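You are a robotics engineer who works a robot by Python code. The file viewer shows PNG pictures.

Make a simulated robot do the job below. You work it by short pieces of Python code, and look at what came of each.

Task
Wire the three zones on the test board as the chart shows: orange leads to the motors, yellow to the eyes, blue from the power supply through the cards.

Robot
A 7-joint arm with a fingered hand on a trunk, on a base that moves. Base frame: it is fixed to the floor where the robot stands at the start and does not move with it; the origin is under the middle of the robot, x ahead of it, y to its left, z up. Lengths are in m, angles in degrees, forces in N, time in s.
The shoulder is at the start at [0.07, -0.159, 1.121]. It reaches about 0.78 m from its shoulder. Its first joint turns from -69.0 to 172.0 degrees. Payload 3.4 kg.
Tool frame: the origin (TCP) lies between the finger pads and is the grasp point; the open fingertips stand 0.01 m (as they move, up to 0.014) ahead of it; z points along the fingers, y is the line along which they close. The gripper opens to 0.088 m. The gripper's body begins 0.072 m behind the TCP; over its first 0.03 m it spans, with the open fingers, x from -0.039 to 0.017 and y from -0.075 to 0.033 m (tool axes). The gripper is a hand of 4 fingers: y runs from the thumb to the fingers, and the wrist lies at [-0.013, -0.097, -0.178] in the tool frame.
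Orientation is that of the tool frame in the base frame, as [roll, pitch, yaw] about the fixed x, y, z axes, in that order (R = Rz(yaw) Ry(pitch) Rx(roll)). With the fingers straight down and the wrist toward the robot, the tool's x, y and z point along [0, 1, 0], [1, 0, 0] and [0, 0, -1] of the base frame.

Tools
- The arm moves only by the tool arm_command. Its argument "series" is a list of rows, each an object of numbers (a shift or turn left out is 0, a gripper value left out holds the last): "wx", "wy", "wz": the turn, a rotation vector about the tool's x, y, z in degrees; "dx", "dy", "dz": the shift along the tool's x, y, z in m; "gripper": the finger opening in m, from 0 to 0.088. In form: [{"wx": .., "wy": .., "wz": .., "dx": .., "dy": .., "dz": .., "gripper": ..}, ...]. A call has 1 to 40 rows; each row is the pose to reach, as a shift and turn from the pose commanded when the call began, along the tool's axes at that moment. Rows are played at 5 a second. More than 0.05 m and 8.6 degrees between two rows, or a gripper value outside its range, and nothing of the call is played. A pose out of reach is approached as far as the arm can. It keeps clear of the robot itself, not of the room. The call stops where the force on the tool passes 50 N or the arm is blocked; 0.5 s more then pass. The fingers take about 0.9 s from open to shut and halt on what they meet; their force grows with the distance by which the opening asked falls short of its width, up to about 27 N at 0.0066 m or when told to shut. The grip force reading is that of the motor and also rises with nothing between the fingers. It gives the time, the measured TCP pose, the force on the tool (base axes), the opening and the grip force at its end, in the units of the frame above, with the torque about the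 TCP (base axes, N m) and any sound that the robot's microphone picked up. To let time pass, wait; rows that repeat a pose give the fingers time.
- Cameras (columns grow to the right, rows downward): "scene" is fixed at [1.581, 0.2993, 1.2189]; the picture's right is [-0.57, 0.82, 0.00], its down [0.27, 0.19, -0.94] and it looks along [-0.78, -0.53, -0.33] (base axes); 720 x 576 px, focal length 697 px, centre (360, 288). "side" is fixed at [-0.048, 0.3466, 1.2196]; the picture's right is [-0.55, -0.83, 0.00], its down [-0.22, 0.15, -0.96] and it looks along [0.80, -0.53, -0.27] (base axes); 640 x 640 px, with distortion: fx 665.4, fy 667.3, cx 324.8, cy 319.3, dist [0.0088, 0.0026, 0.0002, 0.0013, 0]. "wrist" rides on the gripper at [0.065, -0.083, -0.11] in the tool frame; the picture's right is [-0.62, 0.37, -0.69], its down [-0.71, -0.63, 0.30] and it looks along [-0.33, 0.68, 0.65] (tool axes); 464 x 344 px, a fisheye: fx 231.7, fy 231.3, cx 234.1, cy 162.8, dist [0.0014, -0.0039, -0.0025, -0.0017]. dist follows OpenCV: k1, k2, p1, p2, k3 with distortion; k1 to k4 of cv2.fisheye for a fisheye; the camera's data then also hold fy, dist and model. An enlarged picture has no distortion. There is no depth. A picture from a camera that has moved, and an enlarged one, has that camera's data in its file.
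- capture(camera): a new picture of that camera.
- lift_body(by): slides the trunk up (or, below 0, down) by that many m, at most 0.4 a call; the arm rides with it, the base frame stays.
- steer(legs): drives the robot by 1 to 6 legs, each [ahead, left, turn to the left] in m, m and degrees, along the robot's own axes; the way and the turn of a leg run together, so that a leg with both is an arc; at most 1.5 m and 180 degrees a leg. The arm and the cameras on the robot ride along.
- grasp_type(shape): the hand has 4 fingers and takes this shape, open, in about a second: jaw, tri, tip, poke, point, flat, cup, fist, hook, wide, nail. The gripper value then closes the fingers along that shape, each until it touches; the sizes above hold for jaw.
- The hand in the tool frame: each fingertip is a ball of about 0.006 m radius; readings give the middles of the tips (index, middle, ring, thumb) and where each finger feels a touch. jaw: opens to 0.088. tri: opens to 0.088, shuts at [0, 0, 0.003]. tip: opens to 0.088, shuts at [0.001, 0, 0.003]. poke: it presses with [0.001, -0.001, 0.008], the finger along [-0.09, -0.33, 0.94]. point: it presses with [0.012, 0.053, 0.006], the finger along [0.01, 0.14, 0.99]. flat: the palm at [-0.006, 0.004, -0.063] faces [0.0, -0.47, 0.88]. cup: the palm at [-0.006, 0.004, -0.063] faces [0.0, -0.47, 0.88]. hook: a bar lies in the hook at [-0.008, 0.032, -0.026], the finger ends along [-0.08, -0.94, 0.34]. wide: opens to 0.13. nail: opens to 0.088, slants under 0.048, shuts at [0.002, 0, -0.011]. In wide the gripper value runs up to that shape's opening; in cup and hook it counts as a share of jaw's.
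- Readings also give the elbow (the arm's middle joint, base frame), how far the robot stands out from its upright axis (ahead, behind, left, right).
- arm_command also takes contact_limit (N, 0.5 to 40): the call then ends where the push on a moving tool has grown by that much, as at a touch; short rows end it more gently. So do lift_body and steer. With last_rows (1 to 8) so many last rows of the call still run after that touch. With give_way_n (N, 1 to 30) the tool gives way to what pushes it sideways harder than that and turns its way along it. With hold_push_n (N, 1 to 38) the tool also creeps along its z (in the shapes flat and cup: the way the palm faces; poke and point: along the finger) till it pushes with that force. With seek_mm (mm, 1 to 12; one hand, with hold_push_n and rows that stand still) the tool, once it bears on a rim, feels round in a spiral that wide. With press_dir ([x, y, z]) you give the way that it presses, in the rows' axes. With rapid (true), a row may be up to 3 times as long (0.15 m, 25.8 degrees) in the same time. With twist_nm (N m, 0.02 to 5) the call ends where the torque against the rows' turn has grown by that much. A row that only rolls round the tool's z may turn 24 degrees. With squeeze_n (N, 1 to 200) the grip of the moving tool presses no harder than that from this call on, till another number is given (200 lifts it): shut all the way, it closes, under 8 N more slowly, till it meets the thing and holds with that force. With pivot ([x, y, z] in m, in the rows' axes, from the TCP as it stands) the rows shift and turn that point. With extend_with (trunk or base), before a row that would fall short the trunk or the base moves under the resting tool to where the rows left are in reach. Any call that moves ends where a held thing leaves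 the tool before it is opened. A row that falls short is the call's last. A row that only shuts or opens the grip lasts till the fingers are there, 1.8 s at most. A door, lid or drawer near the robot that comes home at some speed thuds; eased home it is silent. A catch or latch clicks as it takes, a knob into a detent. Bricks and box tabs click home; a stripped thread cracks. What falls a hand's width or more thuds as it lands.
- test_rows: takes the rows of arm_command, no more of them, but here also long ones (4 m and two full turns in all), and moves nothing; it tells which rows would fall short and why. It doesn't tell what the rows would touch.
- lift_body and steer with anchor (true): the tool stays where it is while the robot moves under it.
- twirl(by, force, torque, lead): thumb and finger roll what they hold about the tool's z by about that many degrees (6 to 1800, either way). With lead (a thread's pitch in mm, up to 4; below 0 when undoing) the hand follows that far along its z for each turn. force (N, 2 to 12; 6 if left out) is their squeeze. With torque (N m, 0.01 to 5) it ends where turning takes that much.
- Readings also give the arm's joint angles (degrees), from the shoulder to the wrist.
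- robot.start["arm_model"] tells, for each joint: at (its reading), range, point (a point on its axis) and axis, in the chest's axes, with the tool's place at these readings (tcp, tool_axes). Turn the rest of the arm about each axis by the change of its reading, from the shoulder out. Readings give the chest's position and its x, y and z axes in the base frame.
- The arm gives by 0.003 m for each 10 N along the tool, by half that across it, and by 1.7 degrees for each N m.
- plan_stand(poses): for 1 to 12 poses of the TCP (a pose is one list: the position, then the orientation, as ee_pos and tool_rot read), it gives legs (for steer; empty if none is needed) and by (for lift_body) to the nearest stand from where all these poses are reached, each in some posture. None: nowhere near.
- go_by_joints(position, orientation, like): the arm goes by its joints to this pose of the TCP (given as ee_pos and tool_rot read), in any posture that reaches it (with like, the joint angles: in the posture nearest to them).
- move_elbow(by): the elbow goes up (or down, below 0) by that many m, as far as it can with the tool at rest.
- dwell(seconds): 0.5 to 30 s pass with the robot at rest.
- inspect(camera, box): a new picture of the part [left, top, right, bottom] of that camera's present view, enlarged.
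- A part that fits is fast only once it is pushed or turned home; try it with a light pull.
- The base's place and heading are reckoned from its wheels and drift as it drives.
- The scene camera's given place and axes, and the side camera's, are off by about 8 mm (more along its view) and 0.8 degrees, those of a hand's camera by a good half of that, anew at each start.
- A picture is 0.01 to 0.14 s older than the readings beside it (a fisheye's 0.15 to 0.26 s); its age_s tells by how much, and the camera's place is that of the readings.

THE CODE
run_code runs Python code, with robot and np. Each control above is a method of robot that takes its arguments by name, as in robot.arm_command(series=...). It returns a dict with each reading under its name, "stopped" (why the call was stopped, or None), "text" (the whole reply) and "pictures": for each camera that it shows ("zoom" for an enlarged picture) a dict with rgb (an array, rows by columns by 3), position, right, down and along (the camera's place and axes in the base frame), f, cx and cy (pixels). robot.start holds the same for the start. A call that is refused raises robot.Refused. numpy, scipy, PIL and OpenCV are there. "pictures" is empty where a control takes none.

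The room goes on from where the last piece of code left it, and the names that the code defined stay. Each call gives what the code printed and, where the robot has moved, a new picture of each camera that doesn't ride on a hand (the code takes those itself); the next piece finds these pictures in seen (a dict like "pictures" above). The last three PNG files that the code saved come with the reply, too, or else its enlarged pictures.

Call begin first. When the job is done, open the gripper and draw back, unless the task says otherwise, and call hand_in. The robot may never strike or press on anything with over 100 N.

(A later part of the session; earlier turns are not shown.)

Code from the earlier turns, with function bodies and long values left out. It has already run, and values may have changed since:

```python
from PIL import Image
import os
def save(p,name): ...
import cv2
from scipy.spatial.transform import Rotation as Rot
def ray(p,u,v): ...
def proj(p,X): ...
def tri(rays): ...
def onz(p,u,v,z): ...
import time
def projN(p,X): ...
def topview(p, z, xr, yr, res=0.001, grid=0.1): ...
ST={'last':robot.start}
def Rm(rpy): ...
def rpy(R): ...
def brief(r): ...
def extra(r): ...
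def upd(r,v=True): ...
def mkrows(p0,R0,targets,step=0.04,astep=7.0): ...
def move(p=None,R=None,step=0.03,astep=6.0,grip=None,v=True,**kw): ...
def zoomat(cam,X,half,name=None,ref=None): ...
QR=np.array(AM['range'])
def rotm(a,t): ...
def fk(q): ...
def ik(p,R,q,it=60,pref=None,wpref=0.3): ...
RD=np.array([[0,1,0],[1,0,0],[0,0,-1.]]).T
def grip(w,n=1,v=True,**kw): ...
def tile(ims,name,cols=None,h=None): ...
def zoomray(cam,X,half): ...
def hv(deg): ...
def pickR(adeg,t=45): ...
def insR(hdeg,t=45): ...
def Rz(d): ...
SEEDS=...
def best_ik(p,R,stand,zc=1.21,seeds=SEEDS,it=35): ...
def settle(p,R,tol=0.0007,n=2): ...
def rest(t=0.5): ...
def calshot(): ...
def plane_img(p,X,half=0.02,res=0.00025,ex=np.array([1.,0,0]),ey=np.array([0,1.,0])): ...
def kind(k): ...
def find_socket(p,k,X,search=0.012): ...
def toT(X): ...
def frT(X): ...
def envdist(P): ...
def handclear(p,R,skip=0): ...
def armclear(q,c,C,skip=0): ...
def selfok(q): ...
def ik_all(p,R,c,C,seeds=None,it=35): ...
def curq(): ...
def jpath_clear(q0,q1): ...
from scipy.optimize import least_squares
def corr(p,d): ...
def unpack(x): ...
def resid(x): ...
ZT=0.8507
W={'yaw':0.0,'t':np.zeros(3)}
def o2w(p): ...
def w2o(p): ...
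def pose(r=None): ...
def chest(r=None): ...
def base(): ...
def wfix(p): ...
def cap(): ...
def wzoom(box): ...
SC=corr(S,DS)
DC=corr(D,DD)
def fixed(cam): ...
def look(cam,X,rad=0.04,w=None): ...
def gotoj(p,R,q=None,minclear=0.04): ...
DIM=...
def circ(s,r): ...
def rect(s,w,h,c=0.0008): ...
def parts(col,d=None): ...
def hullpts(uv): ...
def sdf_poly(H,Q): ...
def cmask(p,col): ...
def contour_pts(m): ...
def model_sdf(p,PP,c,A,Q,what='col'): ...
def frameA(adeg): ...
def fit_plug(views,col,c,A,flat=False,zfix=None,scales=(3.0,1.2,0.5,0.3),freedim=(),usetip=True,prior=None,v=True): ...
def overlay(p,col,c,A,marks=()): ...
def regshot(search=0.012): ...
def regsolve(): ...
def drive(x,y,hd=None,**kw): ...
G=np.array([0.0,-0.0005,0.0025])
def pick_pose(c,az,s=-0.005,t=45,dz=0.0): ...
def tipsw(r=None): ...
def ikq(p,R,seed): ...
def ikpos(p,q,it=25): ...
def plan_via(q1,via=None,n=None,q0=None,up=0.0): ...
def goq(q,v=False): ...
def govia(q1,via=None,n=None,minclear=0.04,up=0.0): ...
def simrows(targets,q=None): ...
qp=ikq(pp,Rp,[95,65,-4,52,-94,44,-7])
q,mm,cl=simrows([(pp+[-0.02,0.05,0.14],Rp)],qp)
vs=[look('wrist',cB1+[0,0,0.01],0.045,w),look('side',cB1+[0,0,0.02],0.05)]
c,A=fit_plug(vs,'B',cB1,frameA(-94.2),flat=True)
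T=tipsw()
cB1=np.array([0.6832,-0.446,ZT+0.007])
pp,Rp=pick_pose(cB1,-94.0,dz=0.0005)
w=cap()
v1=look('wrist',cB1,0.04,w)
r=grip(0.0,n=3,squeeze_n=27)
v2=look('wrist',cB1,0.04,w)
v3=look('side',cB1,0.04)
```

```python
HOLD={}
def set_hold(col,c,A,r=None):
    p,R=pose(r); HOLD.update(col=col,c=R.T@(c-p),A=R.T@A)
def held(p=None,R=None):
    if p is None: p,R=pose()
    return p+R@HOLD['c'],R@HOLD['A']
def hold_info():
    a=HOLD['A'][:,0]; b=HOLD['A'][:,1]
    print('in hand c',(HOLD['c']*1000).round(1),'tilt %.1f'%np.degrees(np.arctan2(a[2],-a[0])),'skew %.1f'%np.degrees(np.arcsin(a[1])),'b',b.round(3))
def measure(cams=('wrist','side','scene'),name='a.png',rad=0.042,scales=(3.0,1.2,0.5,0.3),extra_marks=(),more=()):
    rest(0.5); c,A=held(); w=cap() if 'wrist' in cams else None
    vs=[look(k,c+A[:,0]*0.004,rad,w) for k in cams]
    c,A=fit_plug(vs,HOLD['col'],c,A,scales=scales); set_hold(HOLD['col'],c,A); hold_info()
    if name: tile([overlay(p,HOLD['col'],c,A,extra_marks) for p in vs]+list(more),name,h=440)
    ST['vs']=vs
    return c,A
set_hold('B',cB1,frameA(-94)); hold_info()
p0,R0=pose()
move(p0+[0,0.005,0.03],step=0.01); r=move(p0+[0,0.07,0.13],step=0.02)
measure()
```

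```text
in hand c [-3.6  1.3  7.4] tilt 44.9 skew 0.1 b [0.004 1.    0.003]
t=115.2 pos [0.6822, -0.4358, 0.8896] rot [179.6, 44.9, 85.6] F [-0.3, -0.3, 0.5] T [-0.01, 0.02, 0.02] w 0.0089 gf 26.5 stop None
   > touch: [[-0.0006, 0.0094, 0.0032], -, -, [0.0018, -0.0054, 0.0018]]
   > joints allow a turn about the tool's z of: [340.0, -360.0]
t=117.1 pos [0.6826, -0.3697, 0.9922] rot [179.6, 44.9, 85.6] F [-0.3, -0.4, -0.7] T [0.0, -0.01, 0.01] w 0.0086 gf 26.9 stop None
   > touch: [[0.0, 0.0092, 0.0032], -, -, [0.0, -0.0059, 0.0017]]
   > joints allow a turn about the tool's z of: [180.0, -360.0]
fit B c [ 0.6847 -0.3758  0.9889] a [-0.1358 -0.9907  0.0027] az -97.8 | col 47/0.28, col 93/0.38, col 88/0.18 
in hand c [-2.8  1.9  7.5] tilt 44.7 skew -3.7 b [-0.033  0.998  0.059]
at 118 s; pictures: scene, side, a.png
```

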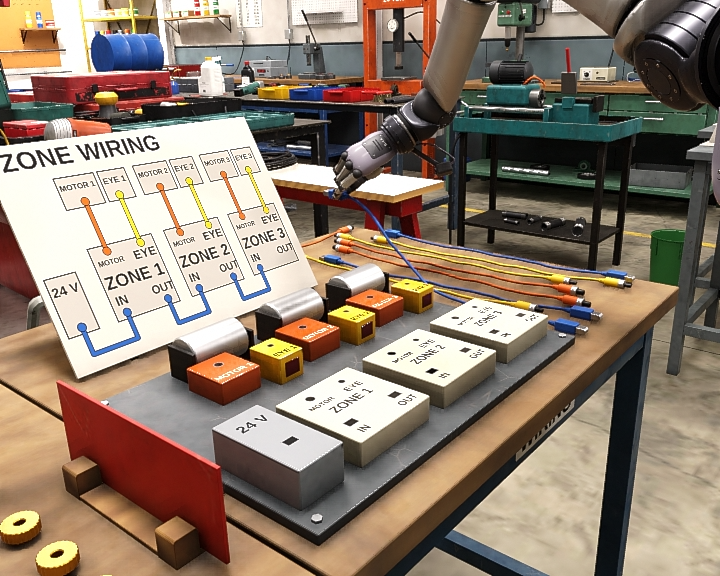

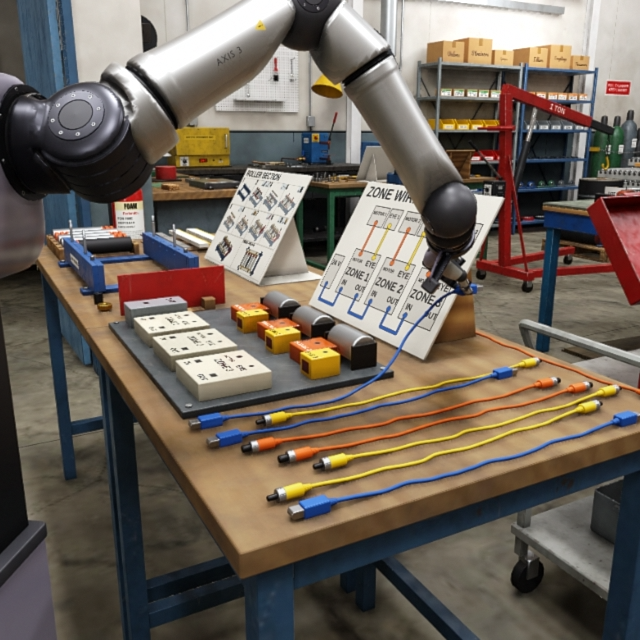

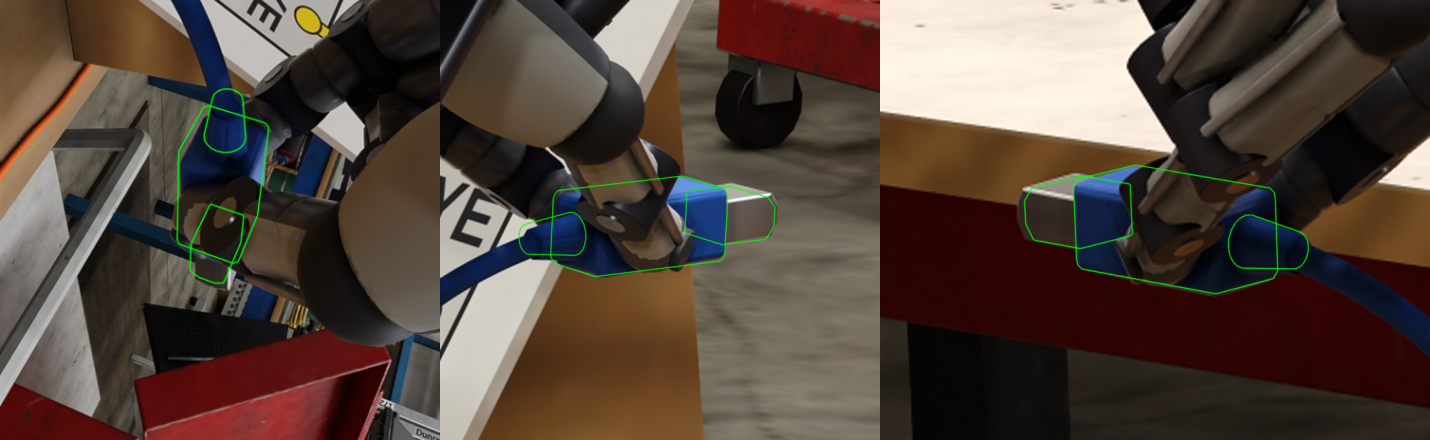

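```python
DIM['B']['tl']=0.013
def show_path(Q):
    c,C=chest()
    for q in Q:
        p,R,pts,_=fk(q); p=c+C@p; R=C@R; a=R@HOLD['A'][:,0] if HOLD else R[:,2]
        print(q.round(0),p.round(3),'a',a.round(2),'y',R[:,1].round(2),'elbow',(c+C@pts[3]).round(2))
c,C=chest()
for pt in ([0.72,-0.22,1.27],[0.9,-0.1,1.27]):
    for m,q in ik_all(np.array(pt),insR(85.4),c,C,[curq()]+SEEDS): print(pt,int(m),q.round(0))
print(curq())
q1=ikq([0.74,-0.22,1.28],insR(85.4),[110,70,40,100,-50,-60,-30])
Q,cl,so=plan_via(q1,via=[[0.68,-0.31,1.15]],n=4); show_path(Q); print(cl,so)
```

```text
[0.9, -0.1, 1.27] 7 [ 160.    1.  -48.   96. -124.  107.  108.]
[0.9, -0.1, 1.27] 0 [ 115.   84.   96.   96.  145.   89. -172.]
[0.9, -0.1, 1.27] 5 [ 164.    6.  -42.   96.   51. -102.  -69.]
[0.9, -0.1, 1.27] 4 [ 165.    7.  -41.   96.   50. -101.  -68.]
[0.9, -0.1, 1.27] 23 [ 90.  84. 123.  96. -38. -91.  10.]
[0.9, -0.1, 1.27] 0 [ 115.   84.   97.   96.  145.   89. -172.]
[145.2  41.7 -56.9  96.8 -79.9  54.  -17.9]
Traceback (most recent call last):
  File "code25", line 12, in <module>
    q1=ikq([0.74,-0.22,1.28],insR(85.4),[110,70,40,100,-50,-60,-30])
  File "code21", line 8, in ikq
    c,C=chest(); q,e,ea,_=ik(C.T@(np.array(p)-c),C.T@R,seed,40); assert e<0.002 and ea<1,(e,ea); return q
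                                                                        ^^^^^^^^^^^^^^^^
AssertionError: (np.float64(0.032045190009971455), np.float64(9.059659612774913))
at 118 s; pictures: none, as the robot has not moved
```

```python
for pt in ([1.18,-0.05,1.18],[1.18,-0.05,1.10]):
    for m,q in ik_all(np.array(pt),insR(85.4),c,C,[curq()]+SEEDS): print(pt,int(m),q.round(0))
q1=ikq([1.17,-0.05,1.17],insR(85.4),[90,50,70,80,-30,-60,-20])
Q,cl,so=plan_via(q1,via=[[0.72,-0.27,1.18],[0.85,-0.17,1.28],[1.02,-0.08,1.27]],n=7); show_path(Q); print(cl,so)
```

```text
[1.18, -0.05, 1.18] 20 [ 139.   -3.   -8.   75. -112.   73.  129.]
[1.18, -0.05, 1.18] 6 [  85.   39.  116.   75.  118.   70. -166.]
[1.18, -0.05, 1.18] 5 [  85.   39.  115.   75.  119.   69. -166.]
[1.18, -0.05, 1.18] 57 [113.  40.  70.  75. -25. -55.  -3.]
[1.18, -0.05, 1.18] 5 [  85.   39.  115.   75.  118.   69. -166.]
[1.18, -0.05, 1.18] 6 [  85.   39.  116.   75.  118.   70. -166.]
[1.18, -0.05, 1.1] 22 [ 131.   -1.   -6.   78. -111.   67.  119.]
[1.18, -0.05, 1.1] 0 [  74.   40.  117.   78.  115.   64. -171.]
[1.18, -0.05, 1.1] 0 [  74.   40.  116.   78.  115.   64. -171.]
[1.18, -0.05, 1.1] 64 [104.  41.  70.  78. -27. -49.  -9.]
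[1.18, -0.05, 1.1] 0 [  75.   40.  116.   78.  115.   64. -171.]
[1.18, -0.05, 1.1] 0 [  74.   40.  117.   78.  115.   64. -171.]
[145.  42. -57.  97. -80.  54. -18.] [ 0.685 -0.367  0.994] a [-0.13 -0.99  0.  ] y [ 1.   -0.07  0.01] elbow [ 0.68 -0.08  1.36]
[165.  23. -63. 118. -78.  44. -14.] [ 0.703 -0.316  1.091] a [-0.28 -0.96  0.  ] y [ 0.98 -0.22  0.03] elbow [0.7  0.   1.44]
[166. -13. -52. 132. -68.  14. -11.] [ 0.727 -0.265  1.185] a [-0.42 -0.87  0.27] y [ 0.81 -0.44 -0.39] elbow [0.81 0.13 1.47]
[166. -19. -19. 118. -55. -51. -11.] [ 0.802 -0.207  1.243] a [-0.54 -0.65  0.54] y [ 0.3  -0.69 -0.66] elbow [0.84 0.16 1.46]
[166.  18.  15.  90. -50. -96. -11.] [ 0.886 -0.151  1.278] a [-0.75 -0.66  0.02] y [ 0.44 -0.44 -0.78] elbow [0.74 0.03 1.46]
[165.  71.  40. 103. -36. -63.  -7.] [ 0.985 -0.099  1.272] a [ 0.09 -0.38 -0.92] y [ 0.98 -0.08  0.2 ] elbow [ 0.59 -0.08  1.31]
[134.  57.  59.  94. -30. -57.  -4.] [ 1.079 -0.068  1.231] a [ 0.02 -0.2  -0.98] y [ 0.99 -0.05  0.09] elbow [ 0.68 -0.1   1.32]
[111.  42.  71.  78. -28. -54.  -2.] [ 1.17 -0.05  1.17] a [-0.07  0.   -1.  ] y [ 1.   -0.08 -0.  ] elbow [ 0.78 -0.11  1.28]
0.07291701625850437 -0.025702667618609676
at 118 s; pictures: none, as the robot has not moved
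```

```python
from scipy.spatial.transform import Slerp
def opt_path(q1,via=None,n=6,wpos=0.03,wori=0.6,q0=None,clear=0.07):
    c,C=chest(); q0=curq() if q0 is None else np.array(q0,float); q1=np.array(q1,float)
    p0,R0,_,_=fk(q0); p1,R1,_,_=fk(q1)
    P=np.array([p0]+[C.T@(np.array(v,float)-c) for v in (via or [])]+[p1])
    L=np.r_[0,np.cumsum(np.linalg.norm(np.diff(P,axis=0),axis=1)+1e-6)]; L/=L[-1]
    ts=np.arange(1,n)/n; Pd=np.stack([np.interp(ts,L,P[:,j]) for j in range(3)],1)
    Rs=Slerp([0,1],Rot.from_matrix([R0,R1]))(ts).as_matrix()
    cache={}
    def one(i,q):
        key=(i,q.tobytes())
        if key not in cache:
            p,R,_,_=fk(q); m=np.minimum(q-QR[:,0],QR[:,1]-q)
            cache[key]=np.r_[(p-Pd[i])/wpos,Rot.from_matrix(Rs[i].T@R).as_rotvec()/wori,np.maximum(0,np.array([15,20,15,14,15,15,15])-m)/3,max(0,clear-armclear(q,c,C))/0.005,max(0,0.04-selfok(q))/0.005]
        return cache[key]
    def f(x):
        Q=x.reshape(-1,7); A=np.r_[[q0],Q,[q1]]
        return np.r_[np.concatenate([one(i,q) for i,q in enumerate(Q)]),(np.diff(A,axis=0)/22).ravel()]
    x0=np.array([q0+(q1-q0)*t for t in ts]).ravel()
    s=least_squares(f,x0,x_scale=10,diff_step=None,max_nfev=25)
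    Q=[q0]+list(s.x.reshape(-1,7))+[q1]
    cl=min(jpath_clear(a,b) for a,b in zip(Q,Q[1:])); so=min(selfok(a+(b-a)*t) for a,b in zip(Q,Q[1:]) for t in (0.33,0.66,1))
    print('path cost %.1f clear %.3f self %.3f'%(s.cost,cl,so))
    return Q,cl,so
def runpath(Q,i0=1,i1=None):
    for q in Q[i0:i1]:
        r=goq(q)
        if r['stopped']: brief(r); extra(r); raise RuntimeError('stopped')
    brief(r); print('  q',r['joint angles']); return r
t0=time.time()
Q,cl,so=opt_path(q1,via=[[0.72,-0.30,1.15],[0.85,-0.22,1.24],[1.02,-0.12,1.24]],n=8); show_path(Q); print(time.time()-t0)
```

```text
path cost 18.1 clear 0.065 self 0.064
[145.  42. -57.  97. -80.  54. -18.] [ 0.685 -0.367  0.994] a [-0.13 -0.99  0.  ] y [ 1.   -0.07  0.01] elbow [ 0.68 -0.08  1.36]
[155.  19. -48. 111. -62.  11. -21.] [ 0.705 -0.346  1.066] a [-0.48 -0.88  0.05] y [ 0.84 -0.4  -0.36] elbow [ 0.75 -0.02  1.43]
[156.   8. -36. 103. -43. -33. -27.] [ 0.73  -0.311  1.143] a [-0.72 -0.68  0.14] y [ 0.51 -0.57 -0.64] elbow [0.79 0.02 1.45]
[156.  12. -21.  85. -32. -68. -32.] [ 0.801 -0.267  1.189] a [-0.82 -0.57 -0.06] y [ 0.46 -0.46 -0.76] elbow [0.78 0.01 1.45]
[156.  25.  -1.  71. -27. -90. -32.] [ 0.875 -0.223  1.226] a [-0.73 -0.52 -0.44] y [ 0.67 -0.22 -0.71] elbow [ 0.74 -0.02  1.43]
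[155.  39.  20.  73. -23. -89. -26.] [ 0.948 -0.172  1.237] a [-0.44 -0.45 -0.78] y [ 0.91 -0.01 -0.42] elbow [ 0.7  -0.05  1.4 ]
[146.  45.  39.  77. -23. -80. -18.] [ 1.022 -0.124  1.24 ] a [-0.24 -0.35 -0.91] y [ 0.98  0.05 -0.2 ] elbow [ 0.71 -0.08  1.37]
[130.  45.  56.  79. -25. -68. -10.] [ 1.096 -0.087  1.205] a [-0.15 -0.2  -0.97] y [ 1.    0.02 -0.09] elbow [ 0.74 -0.1   1.33]
[111.  42.  71.  78. -28. -54.  -2.] [ 1.17 -0.05  1.17] a [-0.07  0.   -1.  ] y [ 1.   -0.08 -0.  ] elbow [ 0.78 -0.11  1.28]
2.4878828525543213
at 118 s; pictures: none, as the robot has not moved
```

```python
runpath(Q,1,7); rest(1.0)
save(look('scene',[0.85,-0.05,1.0],0.3),'a.png')
```

```text
t=126.3 pos [1.0222, -0.1241, 1.2402] rot [-166.7, -25.0, 87.3] F [-0.1, -0.2, 0.1] T [0.02, 0.03, 0.01] w 0.0085 gf 26.9 stop None
  q [147.4, 43.1, 37.0, 76.7, -20.7, -79.7, -18.5]
at 127 s; pictures: scene, side, a.png
```

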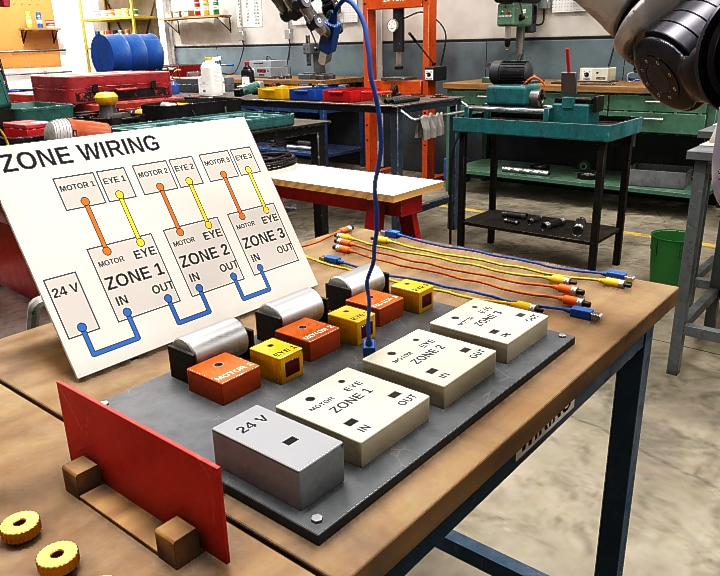

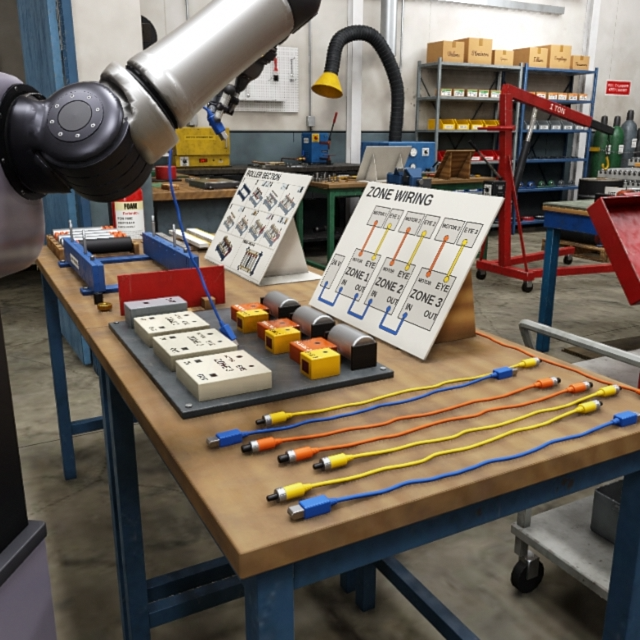

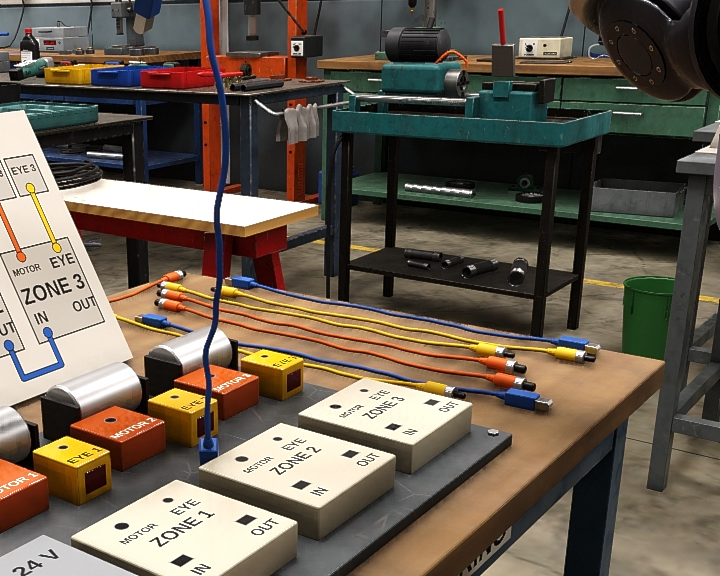

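```python
p0,R0=pose()
print(simrows([(p0+[0,0,0.07],R0)]))
move(p0+[-0.02,0,0.07],step=0.012); rest(2.0)
def trix(ps,pd): 
    X,e=tri([ray(SC,*ps),ray(DC,*pd)]); print(X,'miss %.4f'%e[0]); return X
```

```text
(array([147.9487,  37.3935,  39.9075,  63.2105, -17.0721, -90.7339, -17.4268]), np.float64(21.913915388980314), np.float64(0.2896575353713454))
t=129.3 pos [1.003, -0.1235, 1.3103] rot [-167.0, -25.2, 87.5] F [0.1, -0.6, -1.1] T [0.01, 0.0, 0.0] w 0.0085 gf 26.6 stop None
   > touch: [[0.0014, 0.0088, 0.0027], -, -, [0.0008, -0.0061, 0.0032]]
   > joints allow a turn about the tool's z of: [120.0, -40.0]
at 131 s; pictures: scene, side
```

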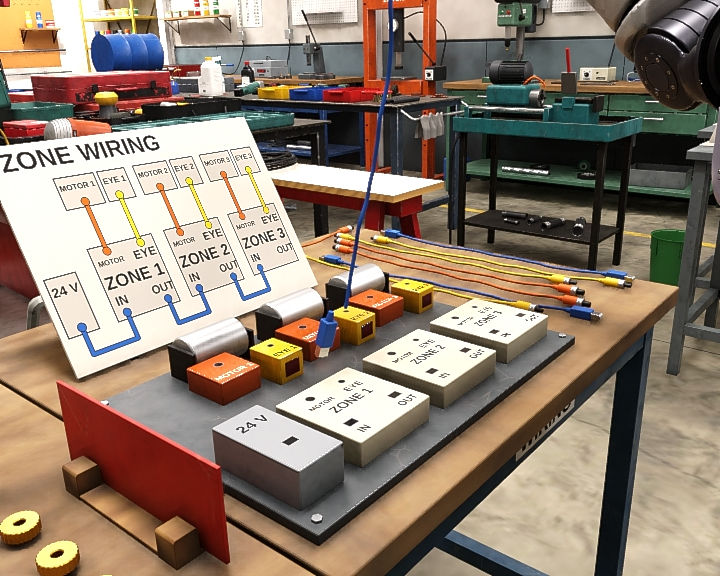

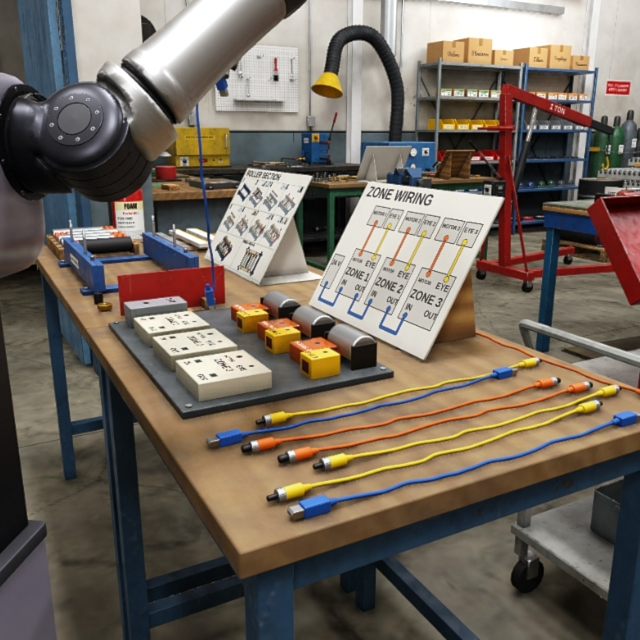

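```python
t0=time.time(); rest(5.0); print(time.time()-t0)
ims=[]
for i in range(4):
    rest(0.5); s_=fixed('scene'); d_=fixed('side'); ims+=[s_['rgb'][250:420,280:480],d_['rgb'][230:400,120:320]]
tile(ims,'a.png',cols=4,h=340)
```

```text
6.761422395706177
at 141 s; pictures: scene, side, a.png
```

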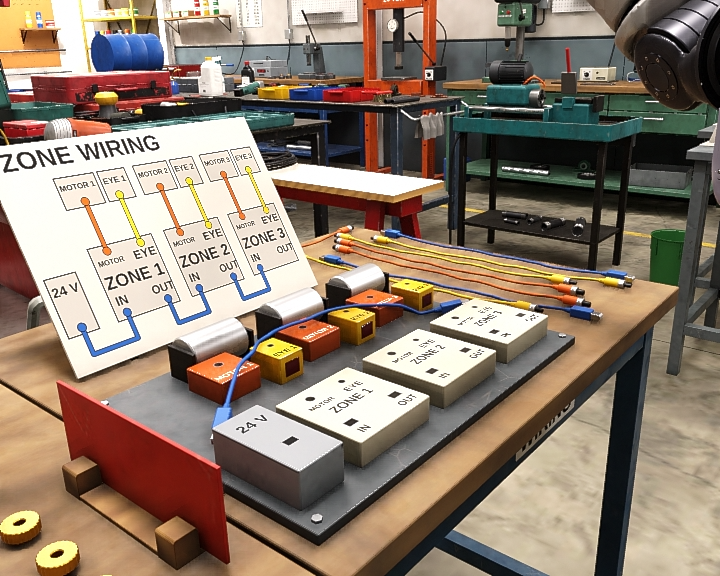

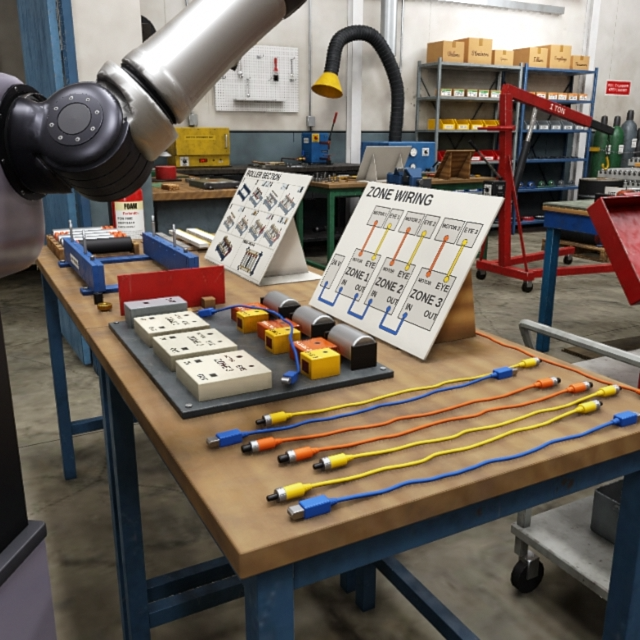

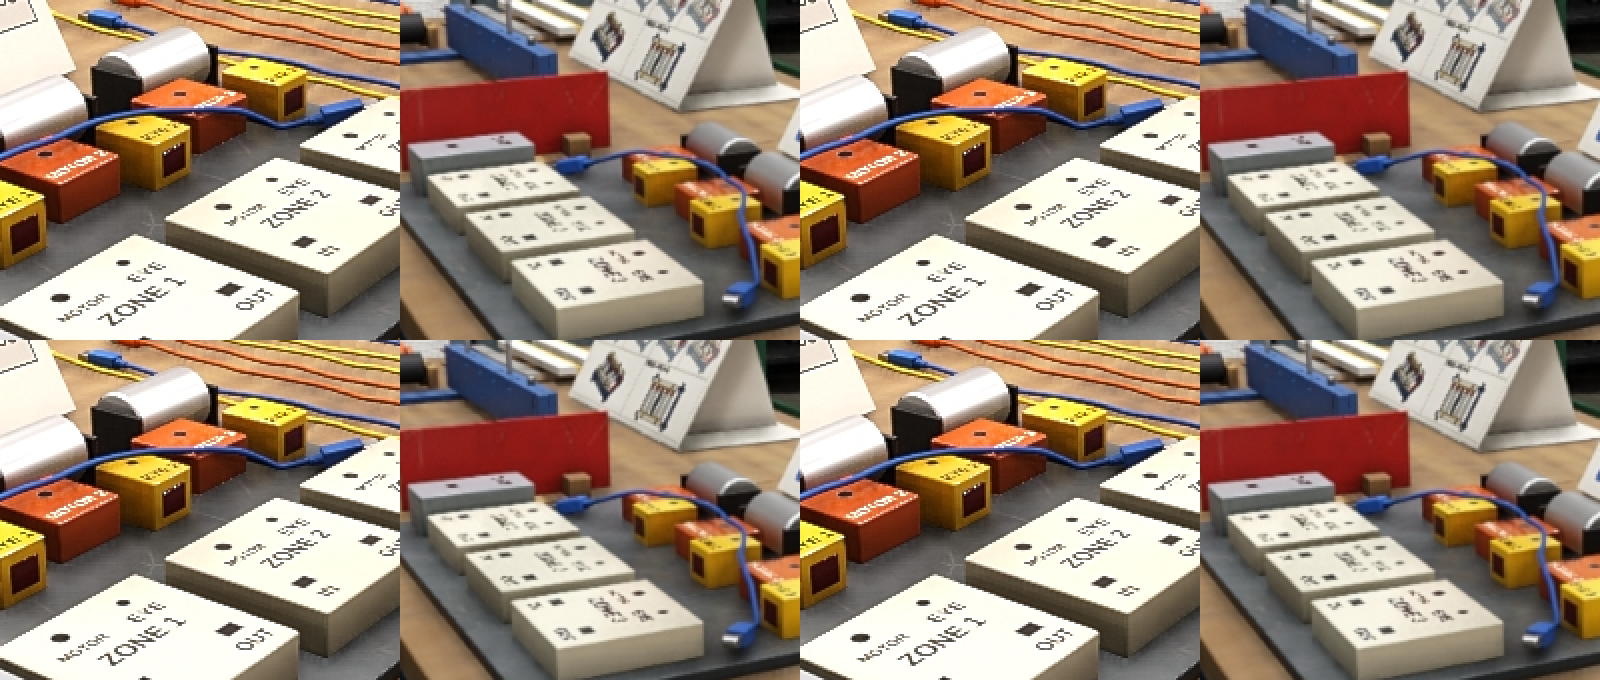

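```python
print(ST['last']['text'])
import glob
fs=sorted(glob.glob('*'),key=os.path.getmtime); print(fs[-45:])
```

```text
time_s: 140.6
ee_pos: [1.0032, -0.1234, 1.3102]
tool_rot: [-167.0, -25.2, 87.5]
contact_force: [0.3, -0.6, -0.6]
mean force: [0.26, 0.2, -0.16]
torque: [0.03, 0.0, -0.01]
gripper_width: 0.0001
gripper_force: 27.3
shape: tip
fingertips: [[0.0032, -0.0074, -0.0015], [-0.0067, -0.0019, -0.0494], [-0.0209, -0.0036, -0.0551], [0.0136, 0.0109, -0.0045]]
joint angles: [150.7, 40.9, 40.1, 67.3, -19.1, -90.9, -16.3]
elbow: [0.7101, -0.0601, 1.3919]
trunk travel left (down, up): [-0.83, 0.01]
robot x, y, heading: [0.772, 0.3188, -40.3]
stands out: [0.535, 0.254, 0.248, 0.404]
chest position: [0.7703, 0.3165, 1.2084]
chest axes: [[0.7634, -0.646, -0.0005], [0.646, 0.7634, 0.0014], [-0.0005, -0.0014, 1.0]]
['now.json', 'printed.txt', 'c.png', 'b.png', 'a.png', 'pics']
at 141 s; pictures: none, as the robot has not moved
```

```python
fs=sorted(glob.glob('pics/*'),key=os.path.getmtime); print(fs[-24:])
X=pose()[0]
tile([look('wrist',X,0.05),look('side',X,0.06)],'a.png',h=480)
```

```text
['pics/102_zoom.json', 'pics/081_side.json', 'pics/068_wrist.json', 'pics/180_zoom.png', 'pics/164_side.png', 'pics/062_wrist.png', 'pics/009_zoom.json', 'pics/002_zoom.png', 'pics/162_zoom.png', 'pics/085_wrist.json', 'pics/059_wrist.png', 'pics/062_wrist.json', 'pics/181_scene.json', 'pics/191_side.json', 'pics/005_zoom.json', 'pics/124_zoom.png', 'pics/184_side.png', 'pics/001_scene.json', 'pics/134_wrist.json', 'pics/000_side.png', 'pics/125_zoom.json', 'pics/164_side.json', 'pics/149_zoom.png', 'pics/123_zoom.png']
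at 141 s; pictures: a.png
```

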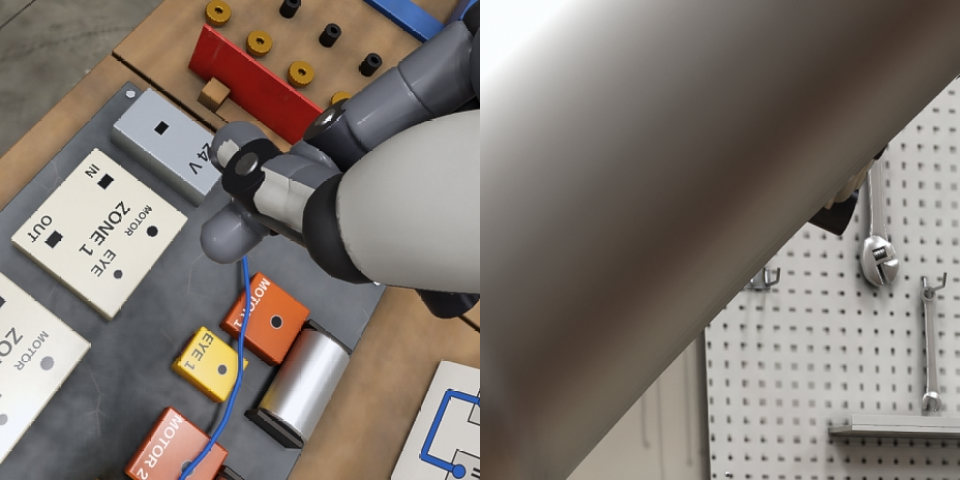

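```python
fs=sorted(glob.glob('pics/*.png')); print(fs[-26:])
ims=[]
sc=[f for f in fs if 'scene' in f and int(f[5:8])>=170]; sd=[f for f in fs if 'side' in f and int(f[5:8])>=170]
print(sc,sd)
def crop(f,b): 
    im=np.array(Image.open(f).convert('RGB')); return cv2.resize(im[b[1]:b[3],b[0]:b[2]],(480,480),interpolation=cv2.INTER_CUBIC)
for f in sc[:5]: ims.append(crop(f,[285,0,375,90]))
for f in sd[:5]: ims.append(crop(f,[175,55,265,145]))
tile(ims,'a.png',cols=5,h=360)
```

```text
['pics/164_scene.png', 'pics/164_side.png', 'pics/168_wrist.png', 'pics/169_zoom.png', 'pics/170_zoom.png', 'pics/171_zoom.png', 'pics/172_scene.png', 'pics/172_side.png', 'pics/180_zoom.png', 'pics/181_scene.png', 'pics/181_side.png', 'pics/184_scene.png', 'pics/184_side.png', 'pics/187_scene.png', 'pics/188_side.png', 'pics/190_scene.png', 'pics/191_side.png', 'pics/193_scene.png', 'pics/194_side.png', 'pics/196_scene.png', 'pics/197_side.png', 'pics/198_scene.png', 'pics/198_side.png', 'pics/199_wrist.png', 'pics/200_zoom.png', 'pics/201_zoom.png']
['pics/172_scene.png', 'pics/181_scene.png', 'pics/184_scene.png', 'pics/187_scene.png', 'pics/190_scene.png', 'pics/193_scene.png', 'pics/196_scene.png', 'pics/198_scene.png'] ['pics/172_side.png', 'pics/181_side.png', 'pics/184_side.png', 'pics/188_side.png', 'pics/191_side.png', 'pics/194_side.png', 'pics/197_side.png', 'pics/198_side.png']
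at 141 s; pictures: a.png
```

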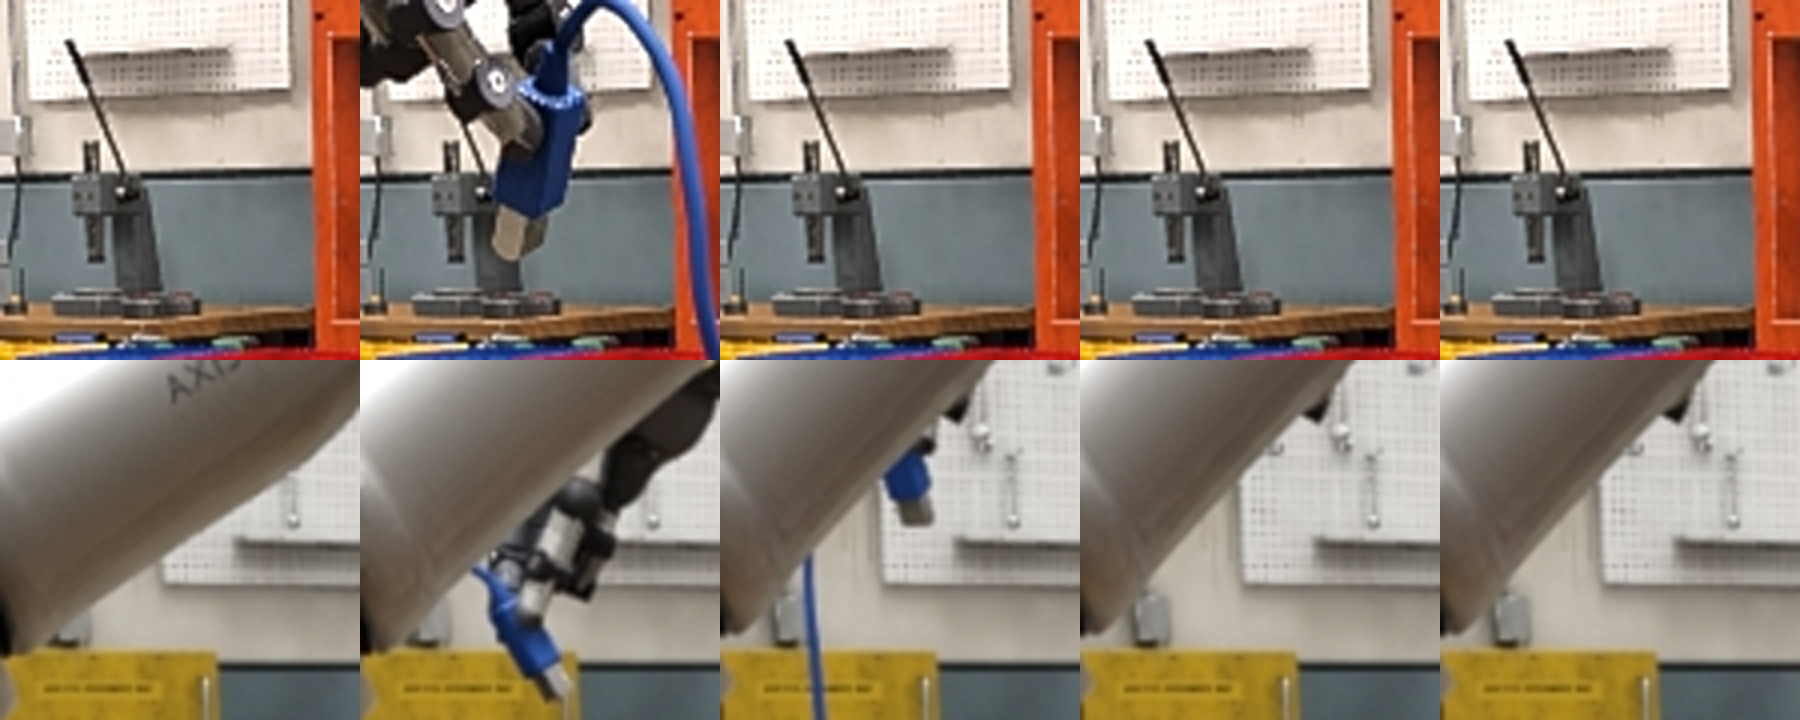

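```python
def upcrop(p,X,rad=0.04,k=5):
    u,v=projN(p,X); hw=int(p['f']*rad/np.linalg.norm(X-p['position']))
    H,Wd=p['rgb'].shape[:2]; u0=int(max(0,u-hw)); v0=int(max(0,v-hw))
    im=p['rgb'][v0:v0+2*hw,u0:u0+2*hw]
    q=dict(p); q['rgb']=cv2.resize(np.asarray(im).astype(np.uint8),None,fx=k,fy=k,interpolation=cv2.INTER_CUBIC)
    q['f']=p['f']*k; q['fy']=p.get('fy',p['f'])*k; q['cx']=(p['cx']-u0+0.5)*k-0.5; q['cy']=(p['cy']-v0+0.5)*k-0.5
    return q
rr={'ee_pos':[1.0222,-0.1241,1.2402],'tool_rot':[-166.7,-25.0,87.3]}
c,A=held(*pose(rr))
s_=dict(SC); s_['rgb']=np.array(Image.open('pics/181_scene.png').convert('RGB')); d_=dict(DC); d_['rgb']=np.array(Image.open('pics/181_side.png').convert('RGB'))
vs=[upcrop(s_,c),upcrop(d_,c,k=7)]
c2,A2=fit_plug(vs,'B',c,A,scales=(4,3,1.5,0.7))
p,R=pose(rr); print(R.T@(c2-p)*1000,R.T@A2[:,0],R.T@A2[:,1]); hold_info()
T=[p+R@np.array([0.0005,0.0112,0.003]),p+R@np.array([-0.001,-0.0088,0.0016])]
tile([overlay(x,'B',c,A,T) for x in vs]+[overlay(x,'B',c2,A2,T) for x in vs],'a.png',h=400)
```

```text
fit B c [ 1.0233 -0.1251  1.2319] a [-0.236  -0.4515 -0.8605] az -117.6 | col 117/0.45, col 101/0.31 
[-5.7557  2.4251  6.058 ] [-0.7824 -0.0746  0.6183] [0.4707 0.5794 0.6654]
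in hand c [-2.8  1.9  7.5] tilt 44.7 skew -3.7 b [-0.033  0.998  0.059]
at 141 s; pictures: a.png
```

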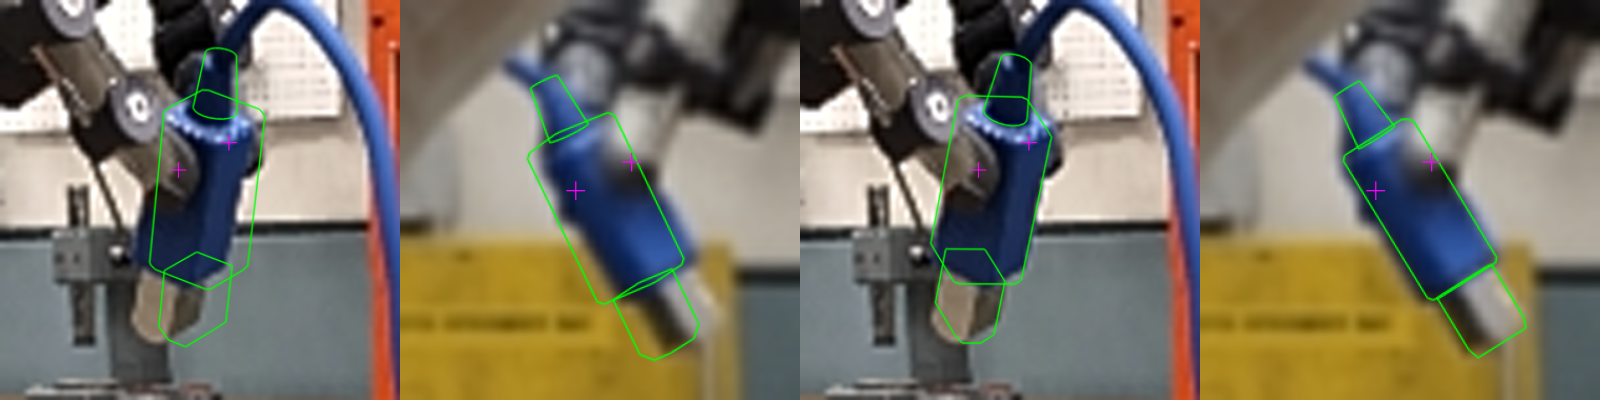

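```python
grip(0.03); HOLD.clear()
p0,R0=pose()
q1=ikq([1.02,-0.17,1.03],Rz(-45)@RD,[114,89,65,128,61,63,-129]); print(q1)
Q,cl,so=opt_path(q1,n=4); show_path(Q)
if cl>0.05 and so>0: runpath(Q)
rest(); w=cap()
tile([look('scene',[1.18,-0.14,0.88],0.06),look('side',[1.18,-0.14,0.88],0.06),look('wrist',[1.18,-0.14,0.88],0.06,w),look('scene',[0.79,-0.13,0.87],0.06),look('side',[0.79,-0.13,0.87],0.06),w],'a.png',cols=3,h=440)
```

```text
t=141.9 pos [1.0032, -0.1234, 1.3102] rot [-167.0, -25.2, 87.5] F [-0.6, -0.9, 0.0] T [-0.01, -0.02, -0.03] w 0.0266 gf 0.1 stop None
   > mean force: [-0.02, 0.09, 0.14]
   > joints allow a turn about the tool's z of: [120.0, -40.0]
[ 116.2246   68.235    59.9921  118.1894   62.8307   60.3055 -116.7753]
path cost 17.5 clear 0.121 self 0.184
[151.  41.  40.  67. -19. -91. -16.] [ 1.004 -0.12   1.311] a [-0.21  0.42 -0.88] y [ 0.98  0.05 -0.2 ] elbow [ 0.71 -0.06  1.39]
[147.  63.  38.  86.  -9. -66. -38.] [ 1.015 -0.134  1.238] a [ 0.21  0.56 -0.8 ] y [0.95 0.08 0.31] elbow [ 0.64 -0.09  1.32]
[135.  84.  40. 106.   8. -32. -65.] [ 1.033 -0.15   1.166] a [ 0.69  0.49 -0.53] y [ 0.71 -0.3   0.64] elbow [ 0.58 -0.09  1.23]
[124.  88.  48. 124.  36.  16. -94.] [ 1.041 -0.167  1.091] a [ 0.68  0.12 -0.73] y [ 0.61 -0.64  0.46] elbow [ 0.57 -0.08  1.21]
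[ 116.   68.   60.  118.   63.   60. -117.] [ 1.02 -0.17  1.03] a [-0.  0. -1.] y [ 0.71 -0.71  0.  ] elbow [ 0.65 -0.12  1.25]
t=147.8 pos [1.0201, -0.1735, 1.0302] rot [179.8, 0.0, 45.0] F [-0.3, -0.2, 0.6] T [0.01, 0.01, -0.03] w 0.0267 gf 0.0 stop None
  q [117.6, 67.6, 58.0, 118.2, 62.5, 59.5, -115.9]
at 148 s; pictures: scene, side, a.png
```

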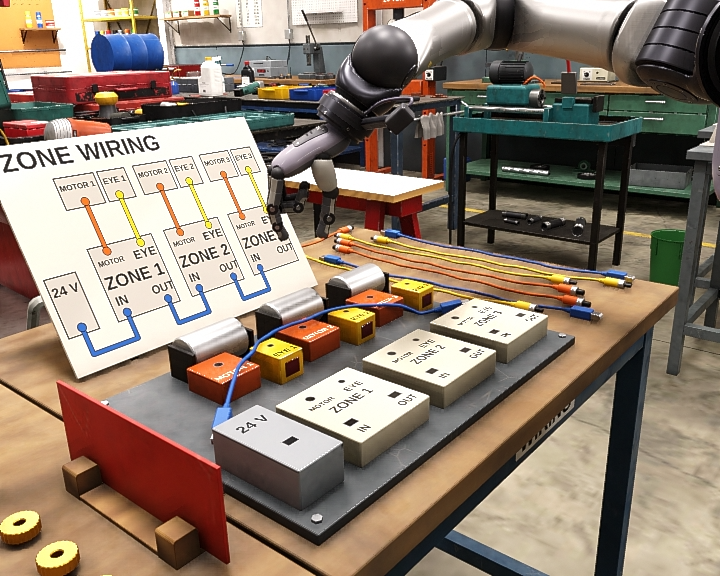

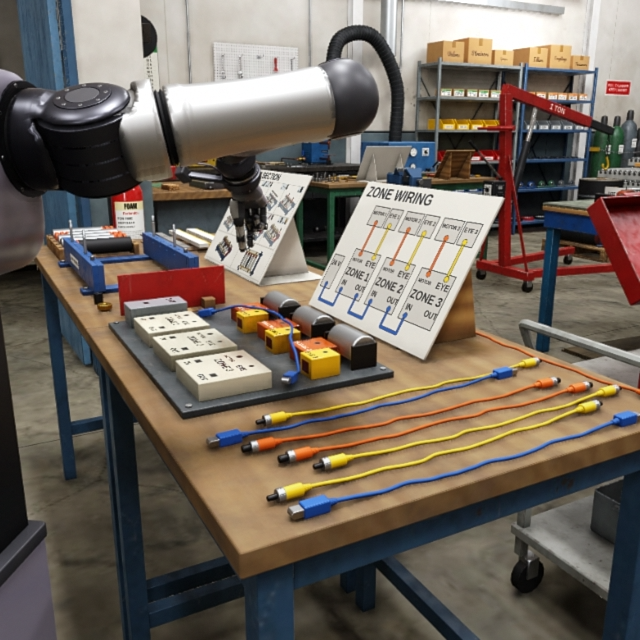

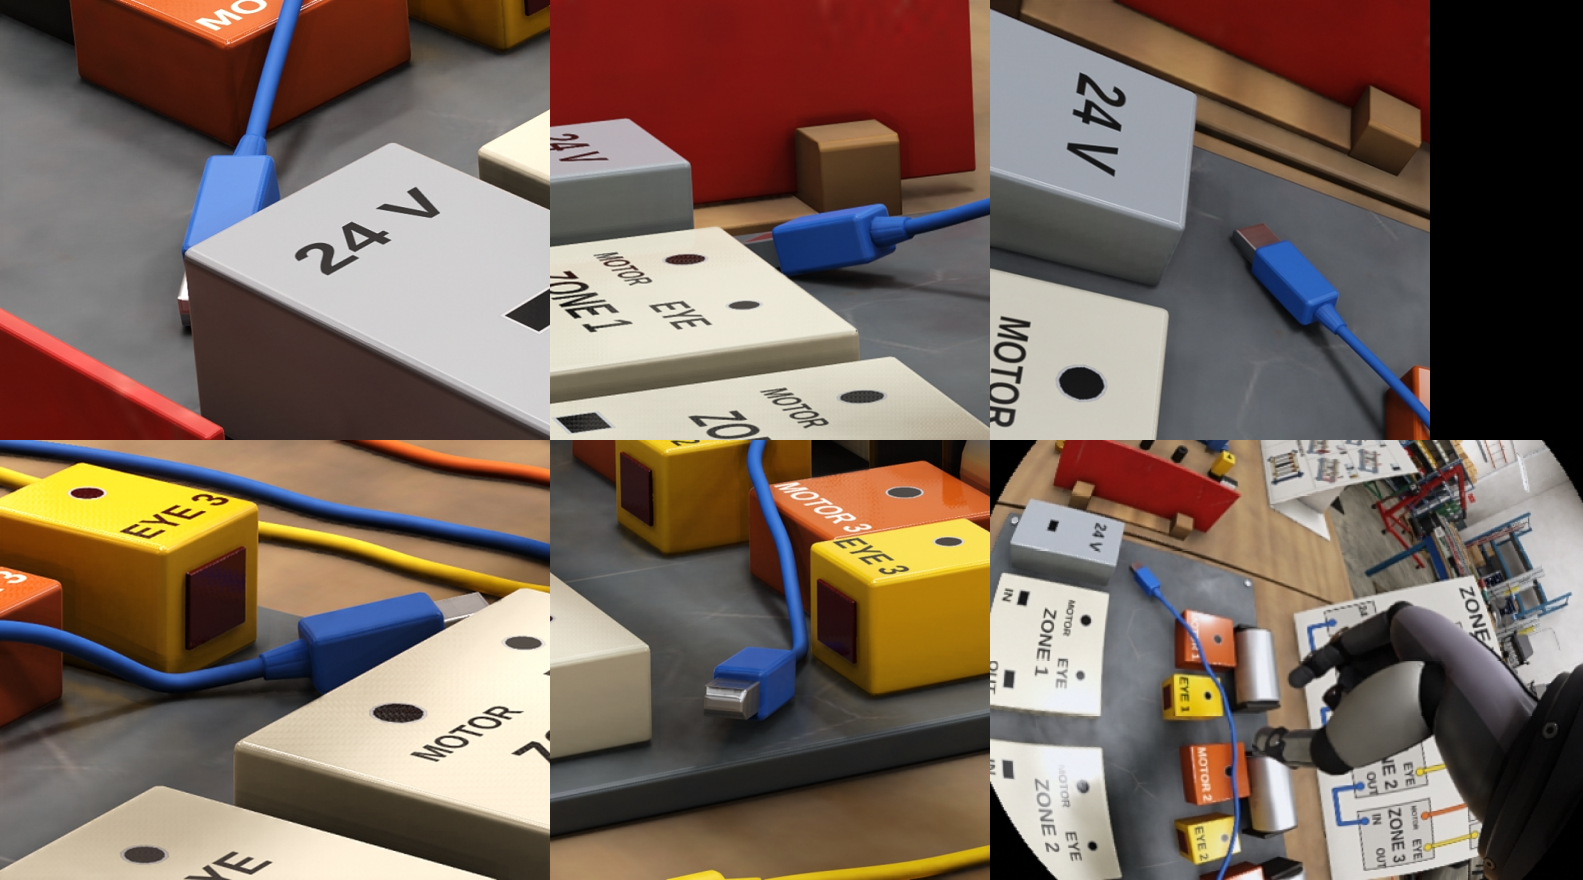

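```python
def locate(col,c0,az,z=None,cams=('side','scene'),flat=True,name='a.png',rad=0.04,A0=None,scales=(4,2.5,1.2,0.5,0.3)):
    c0=np.array(c0,float); w=cap() if 'wrist' in cams else None
    vs=[look(k,c0,rad,w) for k in cams]
    c,A=fit_plug(vs,col,c0,frameA(az) if A0 is None else A0,flat=flat,zfix=z,scales=scales)
    if name: tile([overlay(p,col,c,A) for p in vs],name,h=400)
    ST['vs']=vs
    return c,A
def azof(A): return np.degrees(np.arctan2(A[1,0],A[0,0]))
c0=onz(DC,316,506,0.858); print(c0)
cB3,A3=locate('B',c0,85)
pp,Rp=pick_pose(cB3,azof(A3))
c,C=chest()
for m,q in ik_all(pp,Rp,c,C,[curq()]+SEEDS+[[100,60,0,100,90,90,90],[100,100,0,100,-90,-90,-90]]): print(int(m),q.round(0),(c+C@fk(q)[2][3]).round(2))
```

```text
[0.476  0.0278 0.858 ]
fit B c [0.4764 0.0294 0.8576] a [0.0809 0.9967 0.    ] az 85.4 | col 250/0.16, col 141/0.11 
32 [ 51. 115.  62. 111.  85.  81. -57.] [0.49 0.   1.26]
32 [ 51. 115.  62. 111.  85.  81. -57.] [0.49 0.   1.26]
32 [ 49. 114.  64. 111.  86.  80. -56.] [ 0.49 -0.    1.26]
32 [112.  50. -46. 111. -36. -32.  97.] [ 0.7  -0.13  1.25]
32 [ 48. 114.  64. 111.  86.  80. -56.] [ 0.5  -0.    1.26]
32 [ 47. 114.  65. 111.  87.  79. -56.] [ 0.5  -0.01  1.26]
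32 [133.  61. -53. 111. 119.  43. -66.] [ 0.63 -0.11  1.28]
at 148 s; pictures: a.png
```

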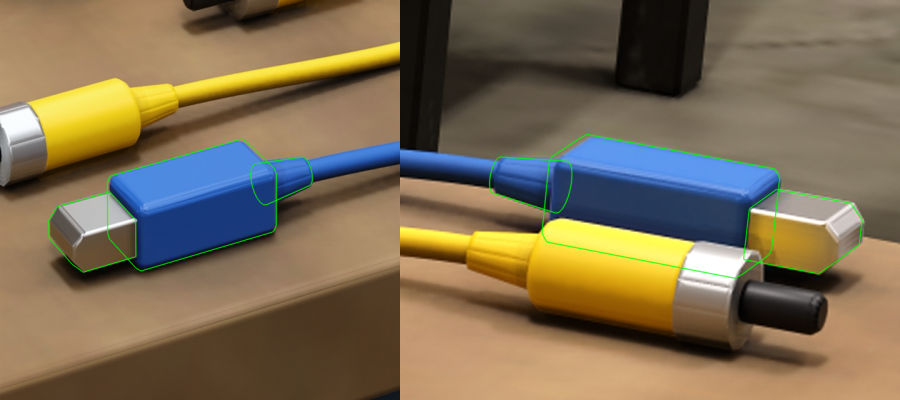

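```python
SEEDS2=SEEDS+[[100,60,0,100,90,90,90],[100,100,0,100,-90,-90,-90],[95,65,-4,52,-94,44,-7],[90,50,70,80,-30,-60,-20],[98,51,66,114,28,67,-24]]
def choose(p,R,up,verbose=True,wdist=0.08):
    c,C=chest(); out=[]
    for m,q in ik_all(np.array(p),R,c,C,[curq()]+SEEDS2):
        if any(np.abs(q-o[3]).max()<8 for o in out): continue
        qu,mm,cl=simrows([(np.array(p)+up,R)],q)
        out.append((min(m,mm,30)-wdist*np.abs(qu-curq()).max(),m,mm,q,qu))
    out.sort(key=lambda o:-o[0])
    if verbose:
        for o in out[:3]: print('  cand',int(o[0]),int(o[1]),int(o[2]),o[3].round(0))
    return out[0][4] if out else None
def travel(q1,via=None,n=None,minclear=0.04,**kw):
    n=n or max(2,int(np.ceil(np.abs(q1-curq()).max()/30)),len(via or [])+1)
    Q,cl,so=opt_path(q1,via,n,**kw)
    if cl<minclear or so<0: show_path(Q); raise RuntimeError('path not clear')
    return runpath(Q)
qu=choose(pp,Rp,np.array([0,0,0.10]))
travel(qu,via=[[0.8,-0.22,1.06],[0.55,-0.12,1.04]])
grip(0.026,v=False)
move(pp+[0,0,0.025],Rp,v=False); settle(pp+[0,0,0.025],Rp); rest(); brief(ST['last'])
w=cap(); vs=[look('wrist',cB3+[0,0,0.01],0.045,w),look('side',cB3+[0,0,0.015],0.045),look('scene',cB3+[0,0,0.015],0.045)]
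fit_plug(vs[:1],'B',cB3,A3,flat=True,zfix=cB3[2]); T=tipsw()
tile([overlay(p,'B',cB3,A3,T[[0,3]]) for p in vs],'a.png',h=480)
```

```text
cand 10 32 20 [133.  61. -53. 111. 119.  43. -66.]
  cand 8 32 13 [ 51. 115.  62. 111.  85.  81. -57.]
  cand 4 32 20 [112.  50. -46. 111. -36. -32.  97.]
path cost 8.3 clear 0.101 self 0.140
t=155.3 pos [0.4726, 0.0235, 0.9551] rot [-179.8, 45.1, -94.5] F [0.0, 0.8, -0.4] T [-0.01, 0.0, 0.0] w 0.0267 gf 0.0 stop None
  q [149.9, 42.8, -71.1, 123.7, 125.4, 44.7, -78.1]
t=158.4 pos [0.476, 0.021, 0.8845] rot [-179.9, 44.8, -94.5] F [0.6, -0.1, 0.1] T [0.02, 0.0, 0.06] w 0.0241 gf 0.0 stop None
fit B c [0.4752 0.0309 0.8576] a [0.0734 0.9973 0.    ] az 85.8 | col 108/0.15
at 158 s; pictures: scene, side, a.png
```

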